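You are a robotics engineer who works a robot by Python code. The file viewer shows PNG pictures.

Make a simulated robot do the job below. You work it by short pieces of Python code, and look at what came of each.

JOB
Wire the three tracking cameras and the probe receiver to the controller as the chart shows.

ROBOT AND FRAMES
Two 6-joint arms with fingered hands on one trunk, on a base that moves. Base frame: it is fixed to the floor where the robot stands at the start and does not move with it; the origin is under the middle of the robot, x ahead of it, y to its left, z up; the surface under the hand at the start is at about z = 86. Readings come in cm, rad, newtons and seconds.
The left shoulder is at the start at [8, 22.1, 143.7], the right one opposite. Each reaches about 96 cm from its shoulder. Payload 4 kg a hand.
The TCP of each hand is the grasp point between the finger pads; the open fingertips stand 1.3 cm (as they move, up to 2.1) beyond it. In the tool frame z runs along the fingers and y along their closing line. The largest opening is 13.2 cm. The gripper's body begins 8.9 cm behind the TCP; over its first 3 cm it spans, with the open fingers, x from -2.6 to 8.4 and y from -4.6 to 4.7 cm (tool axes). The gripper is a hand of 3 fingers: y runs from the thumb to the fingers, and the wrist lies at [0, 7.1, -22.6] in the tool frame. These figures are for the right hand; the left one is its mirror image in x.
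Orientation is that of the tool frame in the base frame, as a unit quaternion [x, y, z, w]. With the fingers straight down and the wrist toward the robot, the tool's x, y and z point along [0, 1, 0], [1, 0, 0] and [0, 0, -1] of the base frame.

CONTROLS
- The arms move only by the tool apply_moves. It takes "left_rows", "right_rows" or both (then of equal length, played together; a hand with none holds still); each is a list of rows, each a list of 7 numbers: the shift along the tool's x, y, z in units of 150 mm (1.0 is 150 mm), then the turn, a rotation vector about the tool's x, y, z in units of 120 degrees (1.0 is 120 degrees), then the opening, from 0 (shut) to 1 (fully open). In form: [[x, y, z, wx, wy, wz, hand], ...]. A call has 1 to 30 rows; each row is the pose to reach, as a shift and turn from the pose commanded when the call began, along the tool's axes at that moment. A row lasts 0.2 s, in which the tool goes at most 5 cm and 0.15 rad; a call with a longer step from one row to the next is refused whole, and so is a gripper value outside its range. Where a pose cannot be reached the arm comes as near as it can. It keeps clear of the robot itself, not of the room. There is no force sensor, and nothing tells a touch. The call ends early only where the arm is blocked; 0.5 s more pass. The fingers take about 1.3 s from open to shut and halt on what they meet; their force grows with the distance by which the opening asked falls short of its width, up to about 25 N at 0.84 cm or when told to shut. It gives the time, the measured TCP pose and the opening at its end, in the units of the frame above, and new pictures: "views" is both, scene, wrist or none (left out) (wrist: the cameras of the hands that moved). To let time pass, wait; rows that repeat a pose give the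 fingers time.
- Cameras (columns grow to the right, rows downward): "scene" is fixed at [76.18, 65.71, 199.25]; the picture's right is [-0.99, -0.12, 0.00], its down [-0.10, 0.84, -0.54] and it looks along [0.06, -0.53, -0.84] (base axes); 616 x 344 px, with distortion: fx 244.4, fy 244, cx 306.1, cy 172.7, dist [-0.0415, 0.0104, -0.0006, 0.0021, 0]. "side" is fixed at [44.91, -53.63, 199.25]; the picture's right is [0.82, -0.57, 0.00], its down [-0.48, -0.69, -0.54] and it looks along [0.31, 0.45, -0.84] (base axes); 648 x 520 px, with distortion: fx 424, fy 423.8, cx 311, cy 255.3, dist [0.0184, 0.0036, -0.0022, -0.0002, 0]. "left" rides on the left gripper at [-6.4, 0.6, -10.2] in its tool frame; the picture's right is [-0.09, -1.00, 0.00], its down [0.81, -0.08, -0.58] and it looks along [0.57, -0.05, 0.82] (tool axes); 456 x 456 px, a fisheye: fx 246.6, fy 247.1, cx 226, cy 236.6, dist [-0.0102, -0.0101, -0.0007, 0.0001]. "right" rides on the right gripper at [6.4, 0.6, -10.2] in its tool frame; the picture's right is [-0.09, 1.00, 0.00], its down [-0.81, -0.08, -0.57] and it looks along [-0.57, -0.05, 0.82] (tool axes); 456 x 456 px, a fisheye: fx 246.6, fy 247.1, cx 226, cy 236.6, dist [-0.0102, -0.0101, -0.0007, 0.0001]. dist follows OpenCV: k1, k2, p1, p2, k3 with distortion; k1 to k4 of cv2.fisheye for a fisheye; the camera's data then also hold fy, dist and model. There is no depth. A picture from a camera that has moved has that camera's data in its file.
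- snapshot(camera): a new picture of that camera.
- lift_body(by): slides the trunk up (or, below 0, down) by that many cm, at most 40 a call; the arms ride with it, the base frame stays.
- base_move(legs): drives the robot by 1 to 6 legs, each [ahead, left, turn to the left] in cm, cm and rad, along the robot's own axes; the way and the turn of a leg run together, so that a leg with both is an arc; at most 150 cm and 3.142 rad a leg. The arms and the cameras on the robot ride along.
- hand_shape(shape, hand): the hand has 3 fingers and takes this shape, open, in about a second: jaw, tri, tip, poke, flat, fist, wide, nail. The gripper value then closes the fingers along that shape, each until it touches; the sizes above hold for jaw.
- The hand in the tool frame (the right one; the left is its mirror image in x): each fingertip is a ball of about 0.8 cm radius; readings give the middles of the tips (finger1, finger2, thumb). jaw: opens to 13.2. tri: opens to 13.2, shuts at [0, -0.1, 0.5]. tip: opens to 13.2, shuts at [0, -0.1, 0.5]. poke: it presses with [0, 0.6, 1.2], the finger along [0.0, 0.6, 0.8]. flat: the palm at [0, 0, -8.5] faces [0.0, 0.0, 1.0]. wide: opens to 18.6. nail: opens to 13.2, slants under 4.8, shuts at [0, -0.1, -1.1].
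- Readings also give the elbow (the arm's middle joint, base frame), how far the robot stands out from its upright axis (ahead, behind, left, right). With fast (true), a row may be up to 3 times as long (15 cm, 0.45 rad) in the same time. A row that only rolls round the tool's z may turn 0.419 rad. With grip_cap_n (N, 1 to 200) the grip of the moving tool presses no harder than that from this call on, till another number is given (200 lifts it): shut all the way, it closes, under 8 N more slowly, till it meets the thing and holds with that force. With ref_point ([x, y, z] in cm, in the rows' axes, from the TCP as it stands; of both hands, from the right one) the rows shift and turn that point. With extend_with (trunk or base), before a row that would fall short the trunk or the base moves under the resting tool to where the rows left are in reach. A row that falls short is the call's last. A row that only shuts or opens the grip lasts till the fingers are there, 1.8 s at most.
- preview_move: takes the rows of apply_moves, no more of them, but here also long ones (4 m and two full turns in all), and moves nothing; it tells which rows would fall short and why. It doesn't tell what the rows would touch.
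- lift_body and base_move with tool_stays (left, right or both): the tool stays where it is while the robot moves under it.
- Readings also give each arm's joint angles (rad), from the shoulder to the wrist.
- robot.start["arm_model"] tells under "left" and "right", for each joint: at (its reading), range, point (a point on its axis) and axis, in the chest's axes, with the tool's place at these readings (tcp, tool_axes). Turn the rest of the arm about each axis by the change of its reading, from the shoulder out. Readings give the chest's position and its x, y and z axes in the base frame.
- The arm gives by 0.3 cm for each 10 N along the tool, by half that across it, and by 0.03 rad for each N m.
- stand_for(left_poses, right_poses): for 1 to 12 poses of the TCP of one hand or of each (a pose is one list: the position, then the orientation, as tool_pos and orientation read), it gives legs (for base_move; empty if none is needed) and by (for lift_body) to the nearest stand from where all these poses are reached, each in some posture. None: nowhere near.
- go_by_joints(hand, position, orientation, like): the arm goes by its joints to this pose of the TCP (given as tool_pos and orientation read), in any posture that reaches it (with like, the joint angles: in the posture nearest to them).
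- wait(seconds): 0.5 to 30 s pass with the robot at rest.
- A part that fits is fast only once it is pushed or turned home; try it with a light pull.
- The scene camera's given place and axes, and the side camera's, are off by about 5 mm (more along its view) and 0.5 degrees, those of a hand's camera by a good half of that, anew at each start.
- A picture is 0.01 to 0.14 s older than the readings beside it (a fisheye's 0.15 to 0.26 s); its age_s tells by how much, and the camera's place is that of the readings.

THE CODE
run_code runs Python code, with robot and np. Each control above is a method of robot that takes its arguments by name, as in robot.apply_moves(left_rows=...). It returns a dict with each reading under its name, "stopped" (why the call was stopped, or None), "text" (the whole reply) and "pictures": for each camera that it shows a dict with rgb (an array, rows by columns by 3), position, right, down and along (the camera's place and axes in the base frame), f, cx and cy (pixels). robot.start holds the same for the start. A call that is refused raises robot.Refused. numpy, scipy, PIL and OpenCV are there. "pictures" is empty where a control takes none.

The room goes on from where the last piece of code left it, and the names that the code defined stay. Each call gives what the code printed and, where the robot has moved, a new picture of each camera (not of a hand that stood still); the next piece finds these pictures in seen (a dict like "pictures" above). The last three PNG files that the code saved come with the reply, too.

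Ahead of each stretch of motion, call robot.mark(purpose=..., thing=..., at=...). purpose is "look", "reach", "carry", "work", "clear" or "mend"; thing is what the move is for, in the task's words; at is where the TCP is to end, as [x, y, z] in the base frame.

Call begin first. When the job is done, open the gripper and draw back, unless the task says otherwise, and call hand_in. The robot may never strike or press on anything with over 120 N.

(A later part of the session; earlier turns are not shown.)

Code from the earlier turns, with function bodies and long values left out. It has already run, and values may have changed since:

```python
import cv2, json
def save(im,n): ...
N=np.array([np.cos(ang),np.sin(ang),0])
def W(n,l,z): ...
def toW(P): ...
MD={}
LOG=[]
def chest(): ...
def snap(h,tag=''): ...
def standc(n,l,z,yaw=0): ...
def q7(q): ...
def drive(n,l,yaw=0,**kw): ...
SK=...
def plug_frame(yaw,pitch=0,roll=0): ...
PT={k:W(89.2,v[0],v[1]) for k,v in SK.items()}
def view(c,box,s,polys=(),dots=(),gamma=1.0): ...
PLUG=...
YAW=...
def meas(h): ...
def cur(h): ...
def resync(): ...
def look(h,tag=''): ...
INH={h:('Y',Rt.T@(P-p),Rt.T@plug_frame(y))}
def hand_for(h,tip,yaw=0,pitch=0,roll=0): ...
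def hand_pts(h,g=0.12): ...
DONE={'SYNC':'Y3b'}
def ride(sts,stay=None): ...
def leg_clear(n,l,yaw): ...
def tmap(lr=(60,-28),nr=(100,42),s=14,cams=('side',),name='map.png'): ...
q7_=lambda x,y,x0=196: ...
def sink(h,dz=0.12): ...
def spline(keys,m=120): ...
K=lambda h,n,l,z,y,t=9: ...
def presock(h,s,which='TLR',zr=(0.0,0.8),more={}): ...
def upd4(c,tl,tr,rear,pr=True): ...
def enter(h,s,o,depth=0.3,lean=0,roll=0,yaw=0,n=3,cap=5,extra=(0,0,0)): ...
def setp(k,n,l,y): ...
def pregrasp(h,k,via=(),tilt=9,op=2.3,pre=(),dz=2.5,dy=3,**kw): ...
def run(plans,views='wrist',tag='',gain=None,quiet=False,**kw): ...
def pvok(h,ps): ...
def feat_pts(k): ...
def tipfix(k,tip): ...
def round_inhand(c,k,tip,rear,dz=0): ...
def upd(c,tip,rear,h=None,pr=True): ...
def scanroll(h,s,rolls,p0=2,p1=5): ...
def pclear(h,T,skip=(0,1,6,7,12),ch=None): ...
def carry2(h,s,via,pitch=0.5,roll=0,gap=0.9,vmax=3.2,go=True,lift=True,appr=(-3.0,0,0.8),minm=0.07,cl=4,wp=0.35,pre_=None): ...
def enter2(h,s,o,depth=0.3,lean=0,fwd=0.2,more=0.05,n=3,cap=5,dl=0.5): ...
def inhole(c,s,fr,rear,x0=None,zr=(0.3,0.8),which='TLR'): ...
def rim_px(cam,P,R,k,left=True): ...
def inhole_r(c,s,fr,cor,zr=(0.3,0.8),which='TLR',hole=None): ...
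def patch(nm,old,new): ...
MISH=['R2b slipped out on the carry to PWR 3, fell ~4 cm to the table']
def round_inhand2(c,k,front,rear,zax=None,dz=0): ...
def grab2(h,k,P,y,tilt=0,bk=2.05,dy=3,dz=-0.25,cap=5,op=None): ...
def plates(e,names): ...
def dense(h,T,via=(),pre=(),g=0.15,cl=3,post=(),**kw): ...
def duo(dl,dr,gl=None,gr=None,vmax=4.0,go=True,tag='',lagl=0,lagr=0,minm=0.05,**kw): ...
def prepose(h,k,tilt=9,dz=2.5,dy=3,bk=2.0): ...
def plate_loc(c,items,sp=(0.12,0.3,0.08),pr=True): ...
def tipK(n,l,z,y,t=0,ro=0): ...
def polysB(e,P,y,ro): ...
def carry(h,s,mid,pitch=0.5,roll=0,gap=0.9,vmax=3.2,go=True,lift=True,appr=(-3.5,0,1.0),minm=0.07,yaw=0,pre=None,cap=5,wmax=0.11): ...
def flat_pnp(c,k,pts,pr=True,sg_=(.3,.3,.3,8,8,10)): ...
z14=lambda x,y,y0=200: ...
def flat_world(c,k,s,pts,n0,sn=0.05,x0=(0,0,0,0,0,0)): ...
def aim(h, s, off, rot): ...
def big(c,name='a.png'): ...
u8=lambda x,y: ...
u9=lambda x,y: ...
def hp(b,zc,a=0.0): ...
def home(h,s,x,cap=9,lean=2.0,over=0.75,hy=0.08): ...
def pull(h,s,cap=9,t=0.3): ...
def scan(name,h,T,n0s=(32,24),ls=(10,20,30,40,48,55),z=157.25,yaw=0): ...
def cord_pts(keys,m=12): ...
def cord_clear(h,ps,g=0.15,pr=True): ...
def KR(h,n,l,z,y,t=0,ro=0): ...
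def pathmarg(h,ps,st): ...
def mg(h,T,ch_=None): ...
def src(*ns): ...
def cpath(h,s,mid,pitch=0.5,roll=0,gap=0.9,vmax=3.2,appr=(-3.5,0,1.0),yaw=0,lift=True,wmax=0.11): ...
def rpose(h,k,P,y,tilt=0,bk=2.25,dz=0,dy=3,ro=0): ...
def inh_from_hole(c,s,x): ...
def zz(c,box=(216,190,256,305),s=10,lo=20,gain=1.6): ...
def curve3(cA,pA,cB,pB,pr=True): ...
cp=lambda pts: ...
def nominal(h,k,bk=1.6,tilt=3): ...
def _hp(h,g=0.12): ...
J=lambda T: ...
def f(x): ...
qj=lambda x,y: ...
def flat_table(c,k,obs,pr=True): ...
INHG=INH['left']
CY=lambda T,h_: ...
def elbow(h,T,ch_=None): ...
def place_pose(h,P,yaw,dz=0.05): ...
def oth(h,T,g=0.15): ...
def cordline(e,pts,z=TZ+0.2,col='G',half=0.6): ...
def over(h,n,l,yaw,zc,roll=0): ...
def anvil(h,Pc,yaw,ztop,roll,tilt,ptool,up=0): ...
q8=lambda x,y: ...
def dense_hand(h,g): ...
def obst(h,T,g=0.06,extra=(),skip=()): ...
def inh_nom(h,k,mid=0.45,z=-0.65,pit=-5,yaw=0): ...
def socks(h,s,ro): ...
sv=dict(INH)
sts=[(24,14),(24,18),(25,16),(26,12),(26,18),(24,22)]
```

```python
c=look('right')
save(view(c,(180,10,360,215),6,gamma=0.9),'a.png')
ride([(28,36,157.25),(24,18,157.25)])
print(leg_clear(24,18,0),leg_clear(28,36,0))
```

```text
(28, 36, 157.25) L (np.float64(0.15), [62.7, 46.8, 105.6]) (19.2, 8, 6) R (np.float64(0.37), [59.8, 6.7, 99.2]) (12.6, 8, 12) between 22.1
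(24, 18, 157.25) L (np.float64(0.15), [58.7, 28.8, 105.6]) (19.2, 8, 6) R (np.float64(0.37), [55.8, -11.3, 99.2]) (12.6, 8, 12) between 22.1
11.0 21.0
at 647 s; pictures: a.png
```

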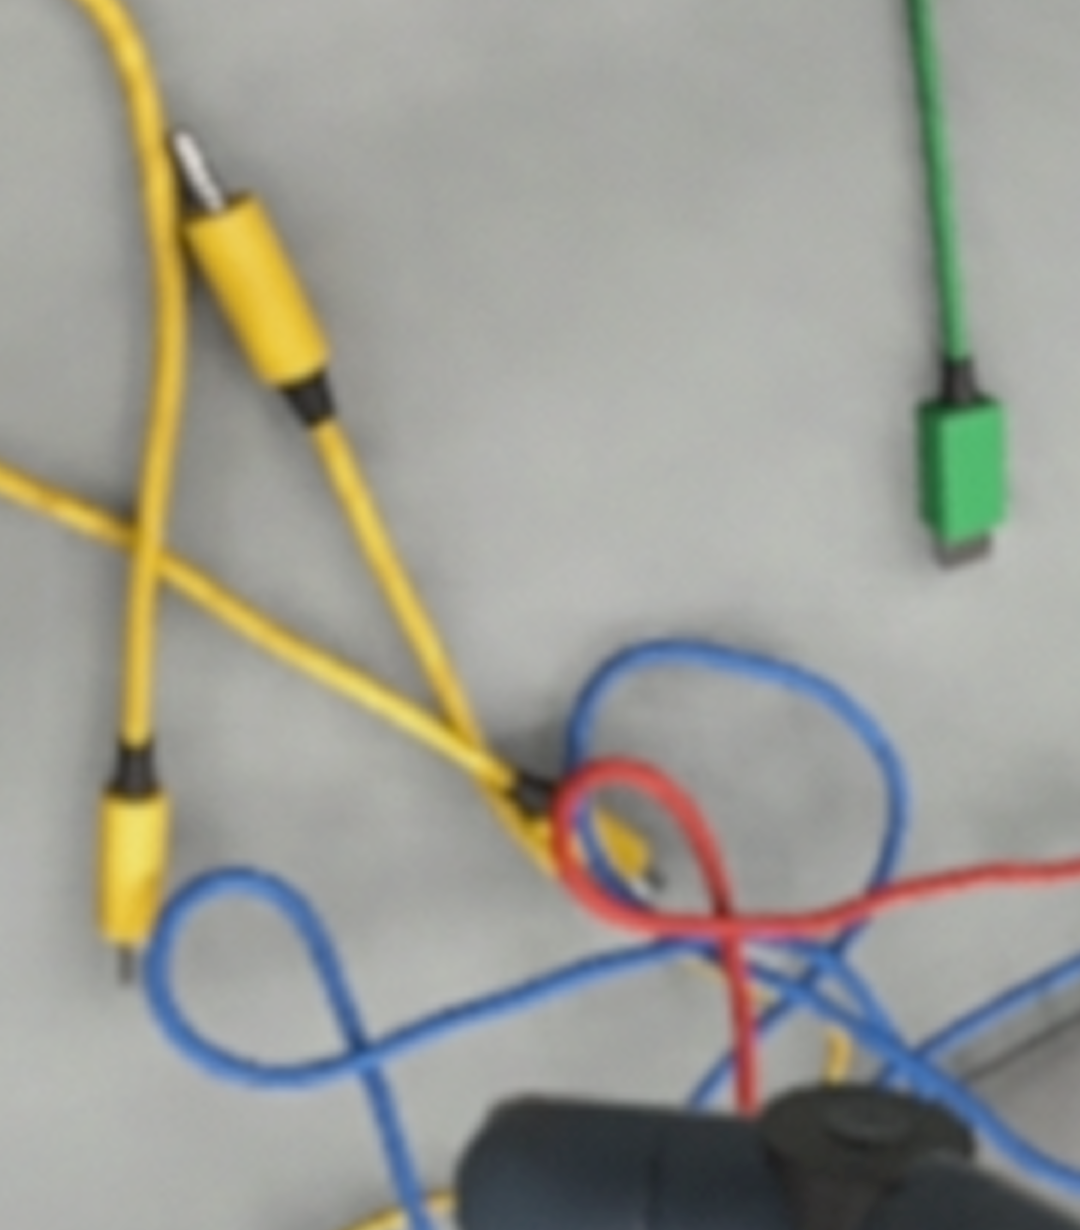

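```python
sv=dict(INH)
for mid_,yw in((0.72,12),(0.58,7)):
  for s,ex,ros in(('CIN',(),(-3,3,8)),('COUT',('CIN',),(-3,3,8)),('P2',(),(-12,-6,0)),('BPWR',(),(-20,-26))):
    for ln in((8,12) if s!='P2' else (12,)):
      INH['left']=inh_nom('left',SK[s][2],mid_,-1.12,-ln,yw)
      print(mid_,s,ln,[(ro,list(obst('left',hand_for('left',PT[s]+PLUG[SK[s][2]]['pin']*N,0,0,ro),0.06,ex).values())) for ro in ros])
INH.update(sv)
for st in((26,10),(27,10),(27,8),(28,10),(26,8)):
    c_=standc(*st,157.25); INH['left']=sv['left']
    o_=[round(float(min(mg('left',hand_for('left',PT['LINK']+dn*N,0,p_,0),c_) for dn,p_ in((-3,1),(0.7,1)))),2),round(float(min(mg('right',hand_for('right',PT['PROBE']+dn*N,0,p_,0),c_) for dn,p_ in((-3,3),(0.7,4)))),2)]
    INH['left']=inh_nom('left','Y',0.7,-1.12,-10,12)
    o_+=[(s,round(float(min(mg('left',T_,c_) for T_ in socks('left',s,3))),2)) for s in('CIN','COUT','AIN')]
    o_+=[('P2',round(float(mg('left',hand_for('left',PT['P2']+0.85*N,0,2,-6),c_)),2))]
    o_+=[(k_,round(float(mg('left',rpose('left',k_,PT[k_],YAW[k_],5,1.75,-0.3,0.5,0),c_)),2)) for k_ in('R3a','Y3a','Ga')]
    print(st,o_)
INH.update(sv)
```

```text
0.72 CIN 8 [(-3, [0.42, 0.25, -0.19, -0.06]), (3, [0.42, 0.25, -0.27, 0.28]), (8, [0.42, 0.25, -0.42, 0.51])]
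0.72 CIN 12 [(-3, [0.41, 0.49, 0.25, -0.08]), (3, [0.41, 0.49, 0.05, 0.26]), (8, [0.41, 0.49, -0.13, 0.5])]
0.72 COUT 8 [(-3, [0.42, 0.26, -0.7, 0.18]), (3, [0.42, 0.26, -0.88, 0.57]), (8, [0.42, 0.26, -0.88, 0.86])]
0.72 COUT 12 [(-3, [0.42, 0.5, -0.43, 0.16]), (3, [0.42, 0.5, -0.64, 0.55]), (8, [0.42, 0.5, -0.64, 0.84])]
0.72 P2 12 [(-12, [0.34, -0.02, 3.8, -0.19]), (-6, [0.34, -0.02, 3.65, 0.29]), (0, [0.34, -0.02, 2.25, 0.39])]
0.72 BPWR 8 [(-20, [0.35, 0.16, 0.49, 0.48]), (-26, [0.35, 0.14, 0.81, 0.77])]
0.72 BPWR 12 [(-20, [0.34, 0.42, 0.7, 0.46]), (-26, [0.34, 0.42, 0.97, 0.76])]
0.58 CIN 8 [(-3, [0.16, 0.44, -0.15, -0.05]), (3, [0.16, 0.44, -0.02, 0.28]), (8, [0.16, 0.44, -0.14, 0.54])]
0.58 CIN 12 [(-3, [0.16, 0.49, 0.3, -0.07]), (3, [0.16, 0.49, 0.31, 0.25]), (8, [0.16, 0.49, 0.16, 0.52])]
0.58 COUT 8 [(-3, [0.16, 0.47, -0.35, 0.18]), (3, [0.16, 0.56, -0.5, 0.56]), (8, [0.16, 0.61, -0.5, 0.87])]
0.58 COUT 12 [(-3, [0.16, 0.69, -0.08, 0.15]), (3, [0.16, 0.73, -0.26, 0.54]), (8, [0.16, 0.75, -0.27, 0.85])]
0.58 P2 12 [(-12, [0.08, -0.15, 3.72, -0.22]), (-6, [0.08, -0.15, 3.06, 0.26]), (0, [0.08, -0.15, 1.56, 0.42])]
0.58 BPWR 8 [(-20, [0.09, 0.24, 0.04, 0.52]), (-26, [0.09, 0.21, 0.47, 0.82])]
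0.58 BPWR 12 [(-20, [0.09, 0.42, 0.22, 0.47]), (-26, [0.09, 0.42, 0.59, 0.71])]
(26, 10) [0.17, 0.11, ('CIN', 0.29), ('COUT', 0.25), ('AIN', 0.86), ('P2', 0.47), ('R3a', 0.31), ('Y3a', 0.4), ('Ga', 0.4)]
(27, 10) [0.15, 0.21, ('CIN', 0.27), ('COUT', 0.23), ('AIN', 0.85), ('P2', 0.53), ('R3a', 0.35), ('Y3a', 0.4), ('Ga', 0.45)]
(27, 8) [0.14, 0.1, ('CIN', 0.29), ('COUT', 0.25), ('AIN', 0.88), ('P2', 0.49), ('R3a', 0.45), ('Y3a', 0.36), ('Ga', 0.38)]
(28, 10) [0.13, 0.29, ('CIN', 0.26), ('COUT', 0.22), ('AIN', 0.85), ('P2', 0.58), ('R3a', 0.39), ('Y3a', 0.4), ('Ga', 0.48)]
(26, 8) [0.16, -0.03, ('CIN', 0.31), ('COUT', 0.26), ('AIN', 0.84), ('P2', 0.43), ('R3a', 0.41), ('Y3a', 0.37), ('Ga', 0.33)]
at 647 s; pictures: none, as the robot has not moved
```

```python
a=snap('side'); b=snap('scene')
save(np.hstack([cv2.resize(a['rgb'],None,fx=2,fy=2,interpolation=cv2.INTER_CUBIC)]),'a.png')
tmap(lr=(80,-30),nr=(100,36),s=13,cams=('side',),name='map.png')
tmap(lr=(80,-30),nr=(100,36),s=13,cams=('scene',),name='map2.png')
print(DONE, SK)
```

```text
{'SYNC': 'Y3b', 'D3': 'B1b', 'D2': 'B3b', 'D1': 'B2b', 'P1': 'R1b', 'P3': 'R2b', 'ADATA': 'B3a', 'BDATA': 'B1a', 'CDATA': 'B2a', 'CPWR': 'R2a', 'APWR': 'R1a'} {'P1': (58.5, 89.7, 'R'), 'P2': (53.45, 89.7, 'R'), 'P3': (48.4, 89.7, 'R'), 'D1': (38.6, 89.7, 'B'), 'D2': (33.6, 89.7, 'B'), 'D3': (28.6, 89.7, 'B'), 'SYNC': (17.3, 89.7, 'Y'), 'PROBE': (6.2, 89.7, 'G'), 'LINK': (0.2, 102.75, 'G'), 'APWR': (67.9, 102.75, 'R'), 'ADATA': (63.7, 102.75, 'B'), 'AIN': (59.50000000000001, 102.75, 'Y'), 'AOUT': (55.300000000000004, 102.75, 'Y'), 'BPWR': (46.85, 102.75, 'R'), 'BDATA': (42.65, 102.75, 'B'), 'BIN': (38.45, 102.75, 'Y'), 'BOUT': (34.25, 102.75, 'Y'), 'CPWR': (25.8, 102.75, 'R'), 'CDATA': (21.6, 102.75, 'B'), 'CIN': (17.4, 102.75, 'Y'),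 'COUT': (13.2, 102.75, 'Y')}
at 652 s; pictures: a.png, map.png, map2.png
```

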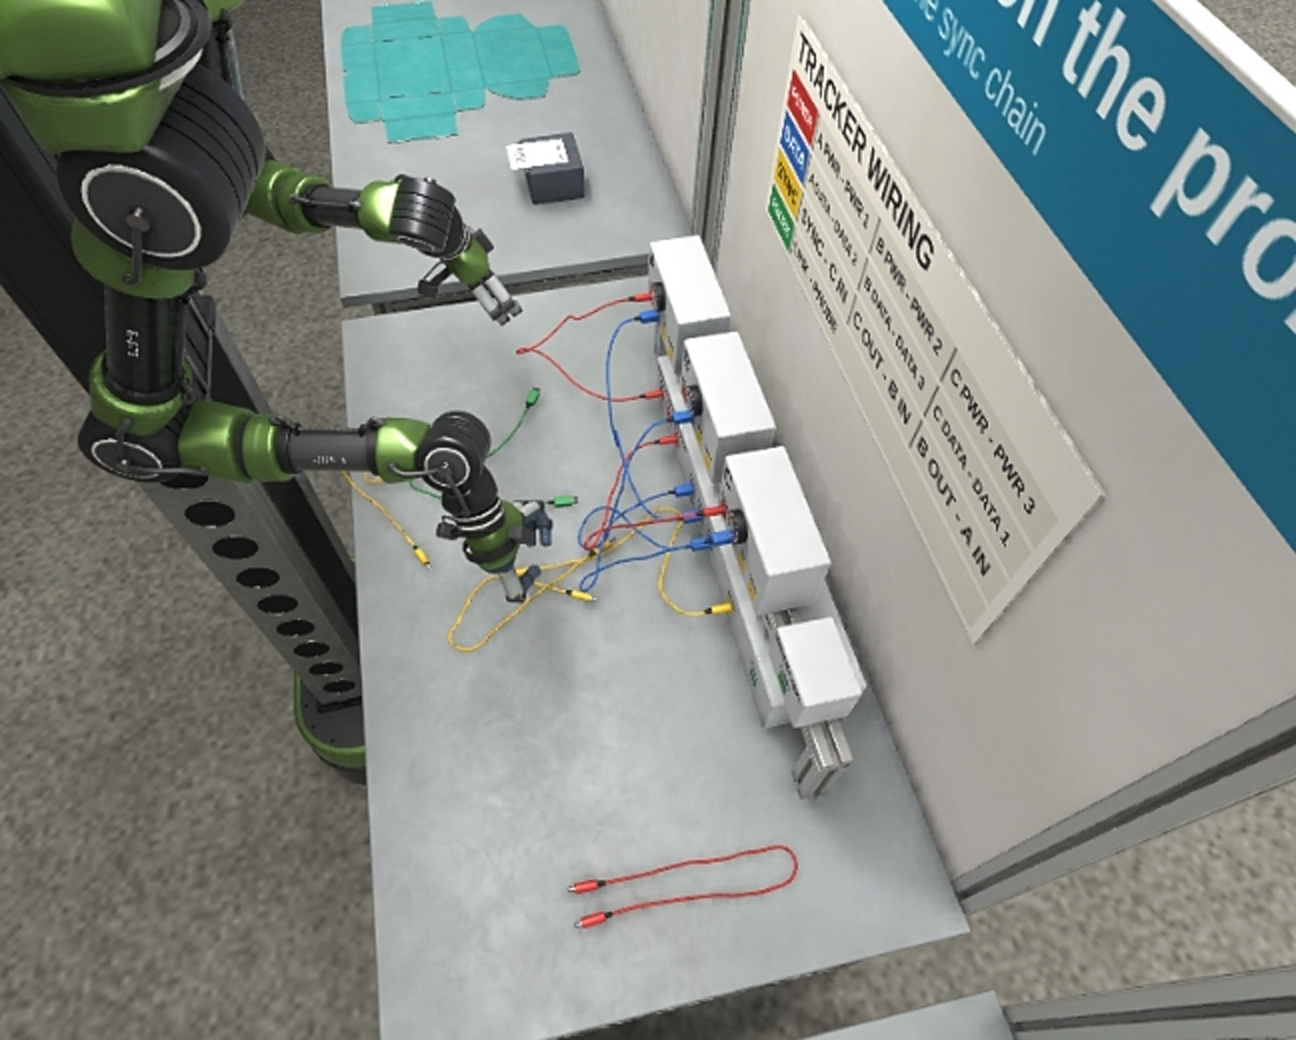

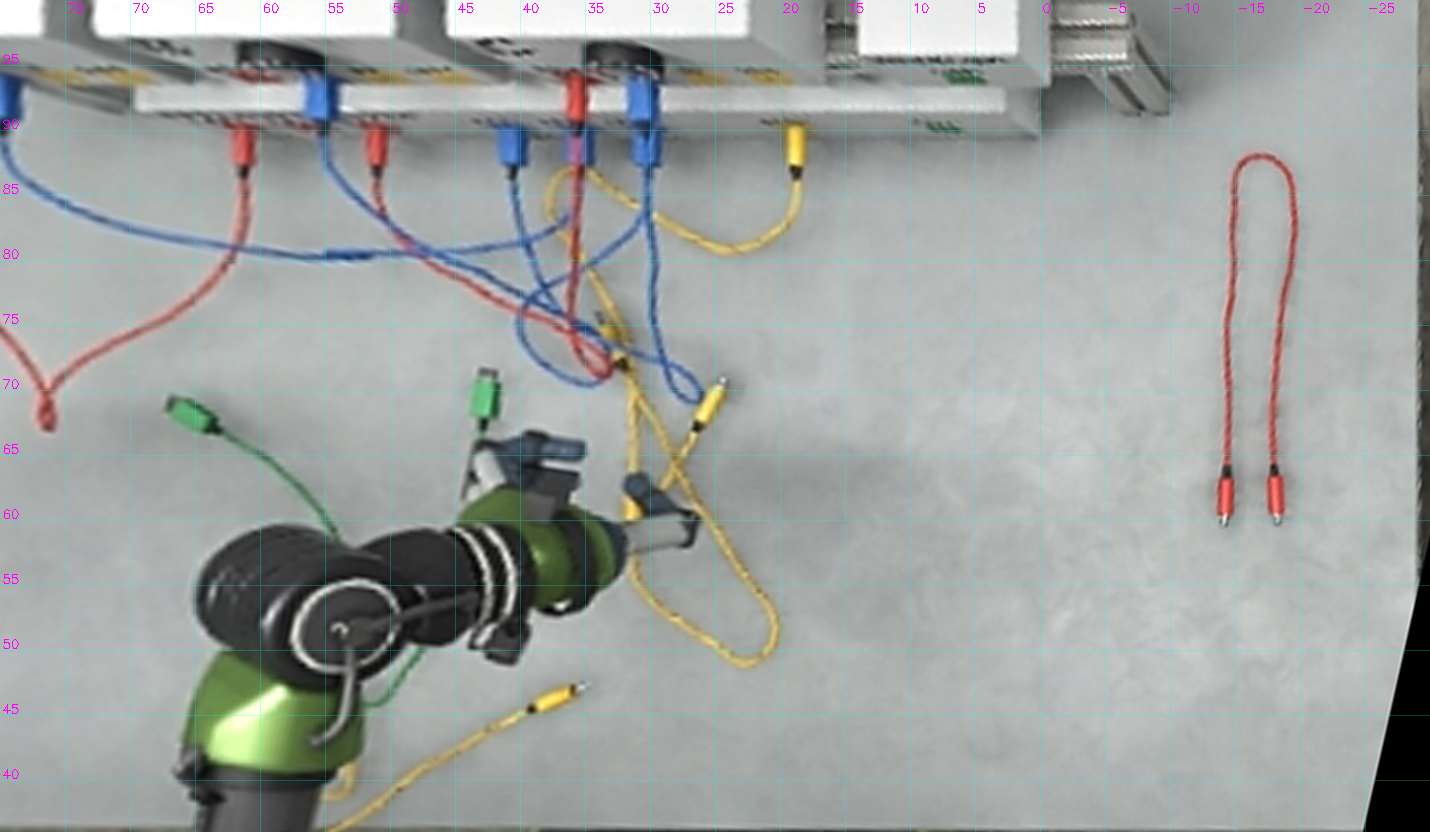

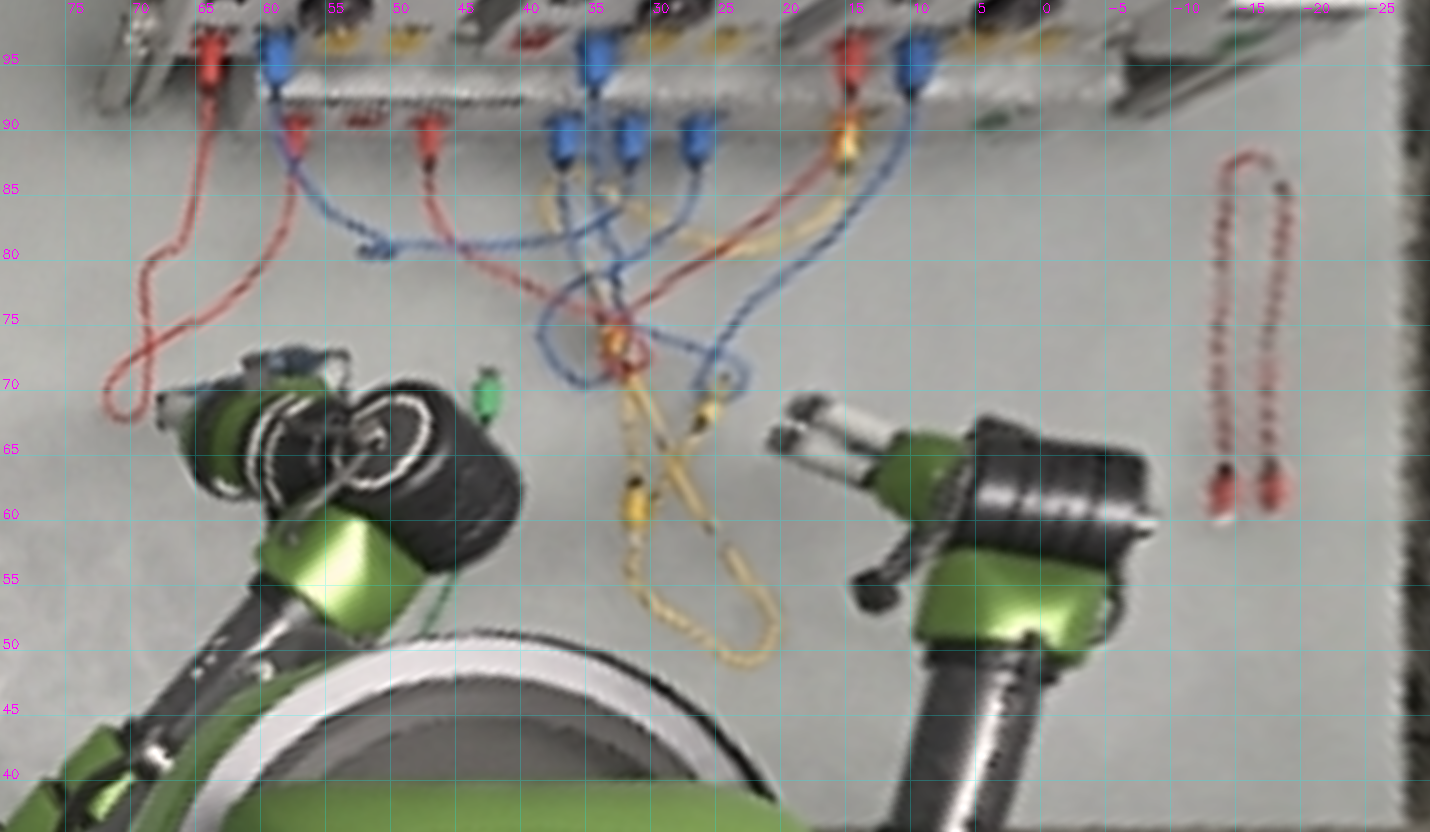

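```python
ch=chest(); print(toW(ch[0]).round(1)); zc=toW(ch[0])[2]+0.38
ride([(32-5*u,55-45*u,zc) for u in (0,0.25,0.5,0.75,1)])
st=standc(27,10,zc)
setp('R3a',62,-14.1,177); setp('R3b',62.1,-17.8,183)
for k in('R3a','R3b'):
  for h in('left','right'):
    for ro in (-12,0,12):
        T=rpose(h,k,PT[k],YAW[k],tilt=5,bk=1.76,dz=-0.3,ro=ro); print(k,h,ro,round(mg(h,T,st),2))
print(cur('left')[0],toW(cur('right')[0]))
```

```text
[ 32.6  54.8 157.3]
(32, 55, np.float64(157.66)) L (np.float64(0.15), [66.7, 65.8, 106.0]) (19.5, 6, 0) R (np.float64(0.37), [63.8, 25.7, 99.6]) (13.0, 8, 12) between 22.1
(30.75, 43.75, np.float64(157.66)) L (np.float64(0.15), [65.5, 54.5, 106.0]) (19.6, 8, 6) R (np.float64(0.37), [62.5, 14.5, 99.6]) (13.0, 8, 12) between 22.1
(29.5, 32.5, np.float64(157.66)) L (np.float64(0.15), [64.2, 43.3, 106.0]) (19.6, 8, 6) R (np.float64(0.37), [61.3, 3.2, 99.6]) (13.0, 8, 12) between 22.1
(28.25, 21.25, np.float64(157.66)) L (np.float64(0.15), [63.0, 32.0, 106.0]) (19.6, 8, 6) R (np.float64(0.37), [60.0, -8.0, 99.6]) (13.0, 8, 12) between 22.1
(27, 10, np.float64(157.66)) L (np.float64(0.15), [61.7, 20.8, 106.0]) (19.6, 8, 6) R (np.float64(0.37), [58.8, -19.3, 99.6]) (13.0, 8, 12) between 22.1
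R3a left -12 0.07
R3a left 0 0.3
R3a left 12 0.37
R3a right -12 0.23
R3a right 0 0.36
R3a right 12 0.48
R3b left -12 -9
R3b left 0 0.08
R3b left 12 0.23
R3b right -12 0.12
R3b right 0 0.25
R3b right 12 0.38
[ 86.39108464  35.50978439 105.95076356] [63.58589912 25.60744979 99.55016153]
at 652 s; pictures: none, as the robot has not moved
```

```python
robot.mark(purpose='reach',thing='last red power lead',at=W(61.7,20.8,106).tolist())
r=drive(27,10); ch=chest()
for h in MD: print(h,toW(cur(h)[0]).round(2),toW(meas(h)[0]).round(2))
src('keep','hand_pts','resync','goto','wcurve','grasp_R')
print(len(LOG),type(LOG[-1]))
tmap(lr=(80,-30),nr=(100,30),s=13,cams=('side',),name='map.png')
```

```text
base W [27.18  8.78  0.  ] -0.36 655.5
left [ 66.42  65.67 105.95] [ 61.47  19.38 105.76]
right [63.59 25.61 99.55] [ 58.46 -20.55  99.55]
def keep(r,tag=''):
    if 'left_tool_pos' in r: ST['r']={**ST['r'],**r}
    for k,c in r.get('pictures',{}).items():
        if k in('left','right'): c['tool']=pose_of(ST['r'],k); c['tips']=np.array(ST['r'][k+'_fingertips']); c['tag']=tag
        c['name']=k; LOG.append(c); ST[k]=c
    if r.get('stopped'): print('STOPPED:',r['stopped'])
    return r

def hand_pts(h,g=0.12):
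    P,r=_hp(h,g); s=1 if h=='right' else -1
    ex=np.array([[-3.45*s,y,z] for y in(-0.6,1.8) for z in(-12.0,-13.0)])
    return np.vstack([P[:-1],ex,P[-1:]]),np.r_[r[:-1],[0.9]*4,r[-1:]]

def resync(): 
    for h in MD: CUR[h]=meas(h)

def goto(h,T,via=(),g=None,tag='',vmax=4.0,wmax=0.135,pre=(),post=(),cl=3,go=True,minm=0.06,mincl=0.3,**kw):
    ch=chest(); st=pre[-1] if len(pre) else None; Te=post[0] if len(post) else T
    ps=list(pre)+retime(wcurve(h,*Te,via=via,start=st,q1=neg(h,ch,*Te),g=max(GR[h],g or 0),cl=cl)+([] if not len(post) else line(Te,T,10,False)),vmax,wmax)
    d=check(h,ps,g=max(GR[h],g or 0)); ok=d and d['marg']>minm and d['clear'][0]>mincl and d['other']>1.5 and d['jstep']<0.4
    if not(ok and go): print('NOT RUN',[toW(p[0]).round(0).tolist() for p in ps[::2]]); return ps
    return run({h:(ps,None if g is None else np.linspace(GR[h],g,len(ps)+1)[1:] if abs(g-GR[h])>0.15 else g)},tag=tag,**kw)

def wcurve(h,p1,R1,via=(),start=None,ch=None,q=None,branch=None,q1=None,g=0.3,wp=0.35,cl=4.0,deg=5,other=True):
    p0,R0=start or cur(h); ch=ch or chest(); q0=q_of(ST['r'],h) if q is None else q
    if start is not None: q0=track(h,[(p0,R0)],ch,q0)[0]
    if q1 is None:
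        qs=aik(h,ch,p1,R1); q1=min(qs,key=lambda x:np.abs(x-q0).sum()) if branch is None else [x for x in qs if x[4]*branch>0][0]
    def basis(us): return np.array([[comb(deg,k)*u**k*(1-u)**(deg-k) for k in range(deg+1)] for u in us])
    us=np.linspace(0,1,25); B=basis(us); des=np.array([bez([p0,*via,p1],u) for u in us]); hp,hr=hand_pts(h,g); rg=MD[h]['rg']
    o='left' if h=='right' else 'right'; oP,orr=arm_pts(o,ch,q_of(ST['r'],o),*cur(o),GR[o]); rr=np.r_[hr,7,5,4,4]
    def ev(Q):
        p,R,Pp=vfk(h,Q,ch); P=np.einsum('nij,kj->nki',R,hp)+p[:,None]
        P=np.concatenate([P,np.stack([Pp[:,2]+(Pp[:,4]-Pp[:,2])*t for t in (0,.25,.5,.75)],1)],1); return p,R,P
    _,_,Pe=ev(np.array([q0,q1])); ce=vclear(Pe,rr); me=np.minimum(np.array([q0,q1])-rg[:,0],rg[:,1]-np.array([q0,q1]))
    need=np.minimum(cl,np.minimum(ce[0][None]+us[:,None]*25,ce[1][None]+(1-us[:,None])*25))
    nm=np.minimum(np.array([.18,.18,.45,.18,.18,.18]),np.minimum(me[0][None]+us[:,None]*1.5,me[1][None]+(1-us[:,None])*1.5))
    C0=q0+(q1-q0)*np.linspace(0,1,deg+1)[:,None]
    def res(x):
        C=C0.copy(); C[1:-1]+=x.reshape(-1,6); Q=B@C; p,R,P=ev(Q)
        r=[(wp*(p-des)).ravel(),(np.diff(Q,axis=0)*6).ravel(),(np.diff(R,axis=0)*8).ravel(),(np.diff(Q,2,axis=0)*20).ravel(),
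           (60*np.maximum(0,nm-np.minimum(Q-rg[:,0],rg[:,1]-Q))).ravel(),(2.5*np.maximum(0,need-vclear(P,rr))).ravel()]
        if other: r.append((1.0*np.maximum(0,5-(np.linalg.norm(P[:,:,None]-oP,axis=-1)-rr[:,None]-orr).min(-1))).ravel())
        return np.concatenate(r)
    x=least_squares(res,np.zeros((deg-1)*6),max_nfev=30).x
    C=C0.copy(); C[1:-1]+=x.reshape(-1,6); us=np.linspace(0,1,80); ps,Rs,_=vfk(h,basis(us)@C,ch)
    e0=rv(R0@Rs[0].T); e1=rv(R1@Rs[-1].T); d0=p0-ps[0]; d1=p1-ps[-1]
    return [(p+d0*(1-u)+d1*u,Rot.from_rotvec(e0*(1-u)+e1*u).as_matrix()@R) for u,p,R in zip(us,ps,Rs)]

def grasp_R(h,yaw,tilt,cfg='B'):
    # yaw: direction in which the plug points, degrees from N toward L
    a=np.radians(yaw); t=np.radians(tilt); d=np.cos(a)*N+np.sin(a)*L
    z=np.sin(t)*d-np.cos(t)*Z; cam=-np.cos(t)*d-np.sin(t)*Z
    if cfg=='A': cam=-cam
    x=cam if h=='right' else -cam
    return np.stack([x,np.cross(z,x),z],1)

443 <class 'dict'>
at 656 s; pictures: scene, right, left, side, map.png
```

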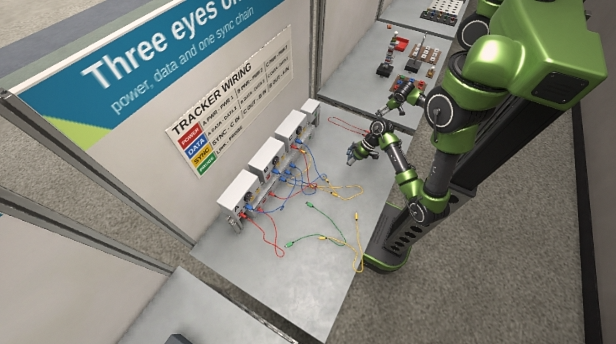

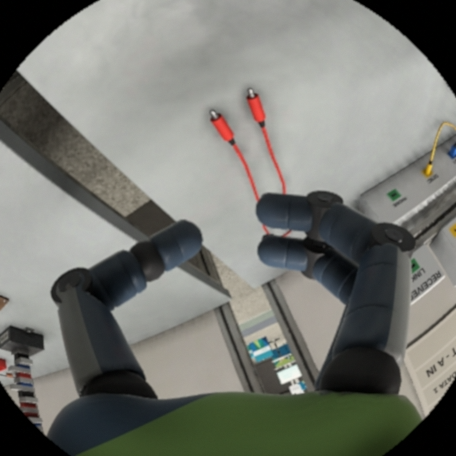

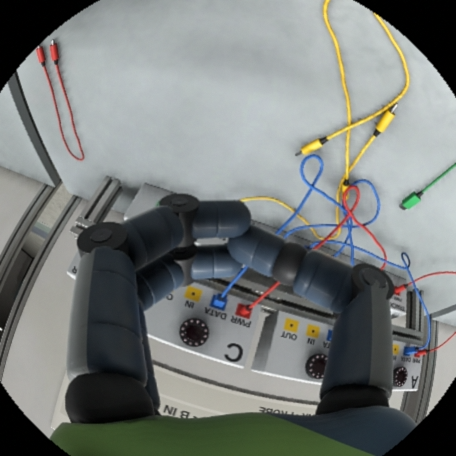

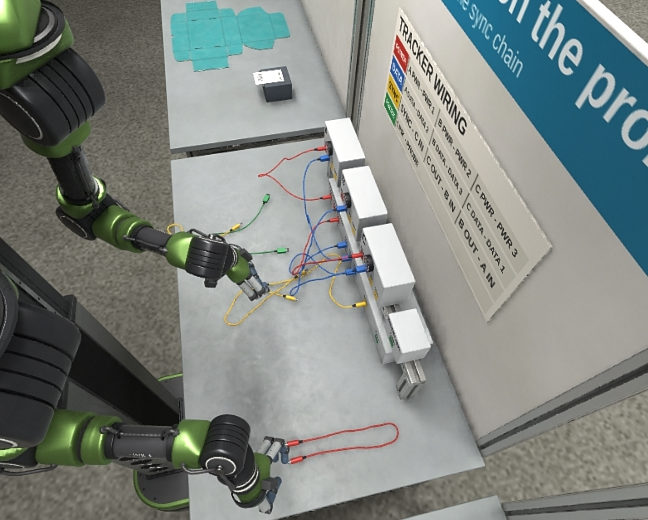

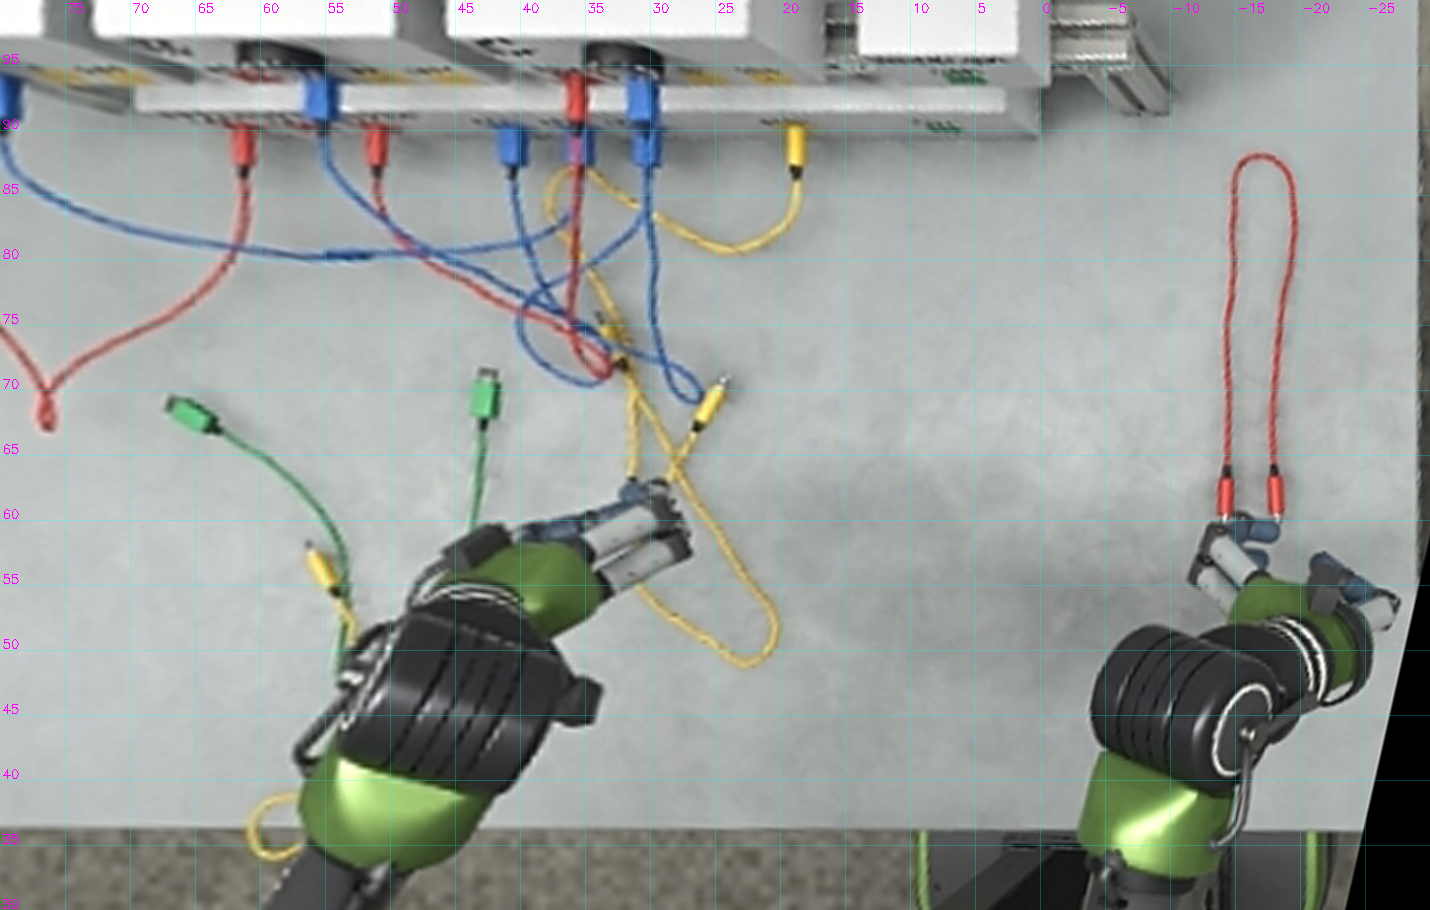

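```python
resync()
for i in range(len(LOG)-75,len(LOG)):
    c=LOG[i]
    if c['name'] in('left','right'):
        p,R=c['tool']; x=toW(R[:,0])*(1 if c['name']=='left' else -1)
        print(i,c['name'],c['tag'],toW(p).round(2),'head %.0f'%np.degrees(np.arctan2(x[1],x[0])),'z',toW(R[:,2]).round(2),c['tips'].round(1).tolist()[2])
P,r=hand_pts('left',0.08); print(np.c_[P,r].round(2))
```

```text
369 left  [ 87.03  67.28 102.54] head 1 z [ 0.09 -0.41 -0.91] [0.0, -0.6, -1.3]
372 left cord [77.55 67.08 87.92] head -20 z [ 0.01 -0.12 -0.99] [0.0, -1.7, -1.2]
373 left down [78.43 67.02 85.87] head -20 z [ 0.   -0.09 -1.  ] [-0.0, -1.5, -1.3]
374 left shut [78.53 67.11 86.03] head -20 z [ 0.01 -0.09 -1.  ] [-0.1, -0.7, -1.0]
375 left cord [66.34 74.78 86.87] head -27 z [ 0.01 -0.14 -0.99] [-0.0, -0.7, -1.2]
378 left preR1a [70.27 74.29 88.79] head -12 z [ 0.07 -0.1  -0.99] [0.0, -1.8, -1.2]
381 left preR1a [78.52 73.36 87.26] head 40 z [ 0.11  0.01 -0.99] [0.0, -1.8, -1.2]
382 left down [78.69 73.38 85.9 ] head 41 z [ 0.1   0.02 -0.99] [0.1, -1.8, -1.3]
383 left shut [78.66 73.3  85.72] head 41 z [ 0.1   0.02 -0.99] [0.0, -1.2, -1.3]
384 left down [78.47 73.17 85.76] head 41 z [ 0.1   0.02 -0.99] [-0.0, -1.5, -1.4]
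385 left shut [78.45 73.2  85.75] head 41 z [ 0.1   0.02 -0.99] [0.0, -1.3, -1.4]
386 left overcord [65.8  78.63 87.01] head 38 z [ 0.1   0.02 -1.  ] [-0.0, -1.2, -1.4]
387 left  [65.8  78.63 87.01] head 38 z [ 0.1   0.02 -1.  ] [-0.0, -1.2, -1.4]
390 left seat [65.51 78.81 85.83] head 38 z [ 0.1   0.02 -1.  ] [-0.0, -1.4, -1.4]
391 left loose [65.58 78.85 85.84] head 38 z [ 0.1   0.02 -1.  ] [-0.0, -1.5, -1.4]
394 left shut [65.68 78.71 85.94] head 39 z [ 0.11  0.02 -0.99] [0.0, -1.8, -1.2]
395 left lift [65.52 79.11 87.38] head 39 z [ 0.11  0.02 -0.99] [0.0, -1.7, -1.3]
396 left down [65.79 81.9  85.98] head 42 z [ 0.09  0.04 -1.  ] [0.0, -1.8, -1.2]
397 left down [65.03 82.77 85.89] head 72 z [ 0.09  0.06 -0.99] [-0.0, -1.5, -1.3]
398 left shut [65.18 82.98 85.92] head 72 z [ 0.09  0.06 -0.99] [-0.0, -1.1, -1.2]
399 left lift [65.09 83.   87.53] head 72 z [ 0.09  0.07 -0.99] [-0.0, -1.1, -1.2]
400 left overGa [70.28 83.29 87.31] head 41 z [ 0.18 -0.07 -0.98] [-0.0, -1.1, -1.2]
401 left seat [73.93 86.48 86.72] head 34 z [ 0.19 -0.12 -0.97] [0.0, -1.0, -1.2]
403 left loose [73.96 86.41 86.44] head 34 z [ 0.19 -0.12 -0.97] [0.1, -1.4, -1.3]
404 left shut [74.15 86.53 86.39] head 41 z [ 0.2  -0.1  -0.97] [0.0, -1.1, -1.2]
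405 left lift [74.25 86.44 88.37] head 41 z [ 0.2  -0.1  -0.97] [0.0, -1.0, -1.3]
406 left loose [74.34 86.3  86.4 ] head 42 z [ 0.34 -0.22 -0.91] [0.0, -1.5, -1.2]
407 left loose [74.49 86.56 86.36] head 58 z [ 0.41 -0.09 -0.91] [0.0, -1.5, -1.2]
408 left shut [74.51 86.49 86.4 ] head 58 z [ 0.41 -0.08 -0.91] [-0.0, -1.4, -1.2]
409 left lift [74.65 86.61 88.5 ] head 58 z [ 0.41 -0.08 -0.91] [-0.0, -1.2, -1.2]
410 left ease [74.71 86.55 86.98] head 58 z [ 0.41 -0.08 -0.91] [-0.1, -1.2, -1.2]
411 left loose [74.39 86.93 86.47] head 58 z [ 0.41 -0.08 -0.91] [-0.0, -1.6, -1.3]
412 left shut [74.33 86.85 86.37] head 58 z [ 0.41 -0.08 -0.91] [0.0, -1.1, -1.4]
413 left lift [74.38 87.02 87.91] head 58 z [ 0.41 -0.08 -0.91] [0.0, -1.2, -1.3]
414 left preAPWR [ 85.95  67.09 101.8 ] head -10 z [ 0.03 -0.45 -0.89] [0.0, -1.1, -1.2]
415 left ins [ 86.75  67.4  101.95] head -10 z [ 0.04 -0.45 -0.89] [0.0, -1.1, -1.2]
416 left ins [ 86.85  67.38 101.8 ] head -10 z [ 0.05 -0.44 -0.9 ] [0.0, -1.1, -1.2]
417 left ins [ 87.03  67.53 101.77] head -11 z [ 0.06 -0.44 -0.89] [0.0, -1.1, -1.2]
418 left ins [ 87.59  67.26 101.7 ] head -10 z [ 0.07 -0.44 -0.89] [0.0, -1.1, -1.2]
419 left ins [ 87.71  67.32 101.74] head -10 z [ 0.08 -0.44 -0.89] [0.0, -1.1, -1.2]
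420 left ins [ 87.52  67.31 101.77] head -10 z [ 0.09 -0.44 -0.89] [0.0, -1.1, -1.2]
423 left preGa [74.12 86.53 87.62] head 34 z [ 0.09  0.01 -1.  ] [-0.0, -2.2, -1.2]
426 left down [73.72 86.3  85.95] head 40 z [ 0.08  0.03 -1.  ] [-0.0, -2.0, -1.3]
427 left shut [73.64 86.27 85.71] head 40 z [ 0.08  0.04 -1.  ] [-0.0, -1.5, -1.3]
428 left lift [73.63 86.06 87.44] head 40 z [ 0.08  0.03 -1.  ] [-0.0, -1.5, -1.3]
429 left liftG [ 66.41  65.52 105.85] head 12 z [ 0.46 -0.19 -0.87] [-0.0, -0.6, -1.4]
430 right liftG [ 65.67  33.01 106.09] head -20 z [ 0.53  0.11 -0.84] [-0.0, -1.1, -1.3]
433 right layGb [66.41 44.01 86.52] head -20 z [ 0.23  0.25 -0.94] [-0.0, -1.1, -1.3]
434 right park [63.77 25.58 99.53] head -25 z [ 0.43  0.16 -0.89] [-0.0, -2.2, -1.2]
437 right  [63.77 25.58 99.53] head -25 z [ 0.43  0.16 -0.89] [-0.0, -2.2, -1.2]
[[  1.2    1.39  -1.05   0.8 ]
 [  1.2    3.25  -1.8    0.85]
 [  1.2    4.1   -3.3    0.95]
 [  1.2    4.92  -4.9    1.05]
 [  1.2    3.91  -6.6    1.05]
 [  1.2    2.9   -8.4    1.4 ]
 [ -1.2    1.39  -1.05   0.8 ]
 [ -1.2    3.25  -1.8    0.85]
 [ -1.2    4.1   -3.3    0.95]
 [ -1.2    4.92  -4.9    1.05]
 [ -1.2    3.91  -6.6    1.05]
 [ -1.2    2.9   -8.4    1.4 ]
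 [  0.    -1.39  -1.2    0.87]
 [  0.    -3.05  -2.5    0.85]
 [  0.    -4.6   -3.5    1.  ]
 [  0.    -6.12  -4.5    1.1 ]
 [  0.    -4.61  -6.4    1.05]
 [  0.    -3.1   -8.3    1.4 ]
 [  0.    -2.4  -11.     2.8 ]
 [  0.     2.4  -11.     2.8 ]
 [ -6.4    0.6  -10.8    2.1 ]
 [ -3.5    0.6  -11.3    2.1 ]
 [  0.     0.5  -14.5    3.5 ]
 [  0.     2.9  -17.5    3.6 ]
 [  3.45  -0.6  -12.     0.9 ]
 [  3.45  -0.6  -13.     0.9 ]
 [  3.45   1.8  -12.     0.9 ]
 [  3.45   1.8  -13.     0.9 ]
 [  0.     7.1  -22.6    5.8 ]]
at 656 s; pictures: none, as the robot has not moved
```

```python
save(np.vstack([np.hstack([view(LOG[i],(186,190,276,310),4,gamma=0.6) for i in row]) for row in ((399,400,401,403),(404,405,408,411),(412,413,414,419))]),'a.png')
print(INH.get('left'),INHG if 'INHG' in globals() else None)
print({k:(toW(PT[k]).round(1).tolist(),round(YAW[k])) for k in('Ga','Gb','R3a','R3b')})
```

```text
('G', array([ 0.78435374, -0.05567545, -0.76862129]), array([[ 0.99049545, -0.11202245,  0.07981055],
       [-0.1141347 , -0.99321271,  0.02240029],
       [ 0.07675952, -0.03129654, -0.99655833]])) ('G', array([ 0.36705829, -0.05209199,  0.83531693]), array([[ 0.99890982, -0.03041915,  0.03540958],
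       [-0.03031217, -0.99953416, -0.00355417],
       [ 0.0355012 ,  0.00247695, -0.99936656]]))
{'Ga': ([68.3, 65.3, 86.6], 62), 'Gb': ([69.3, 42.6, 86.6], -5), 'R3a': ([62.0, -14.1, 86.7], 177), 'R3b': ([62.1, -17.8, 86.7], 183)}
at 656 s; pictures: a.png
```

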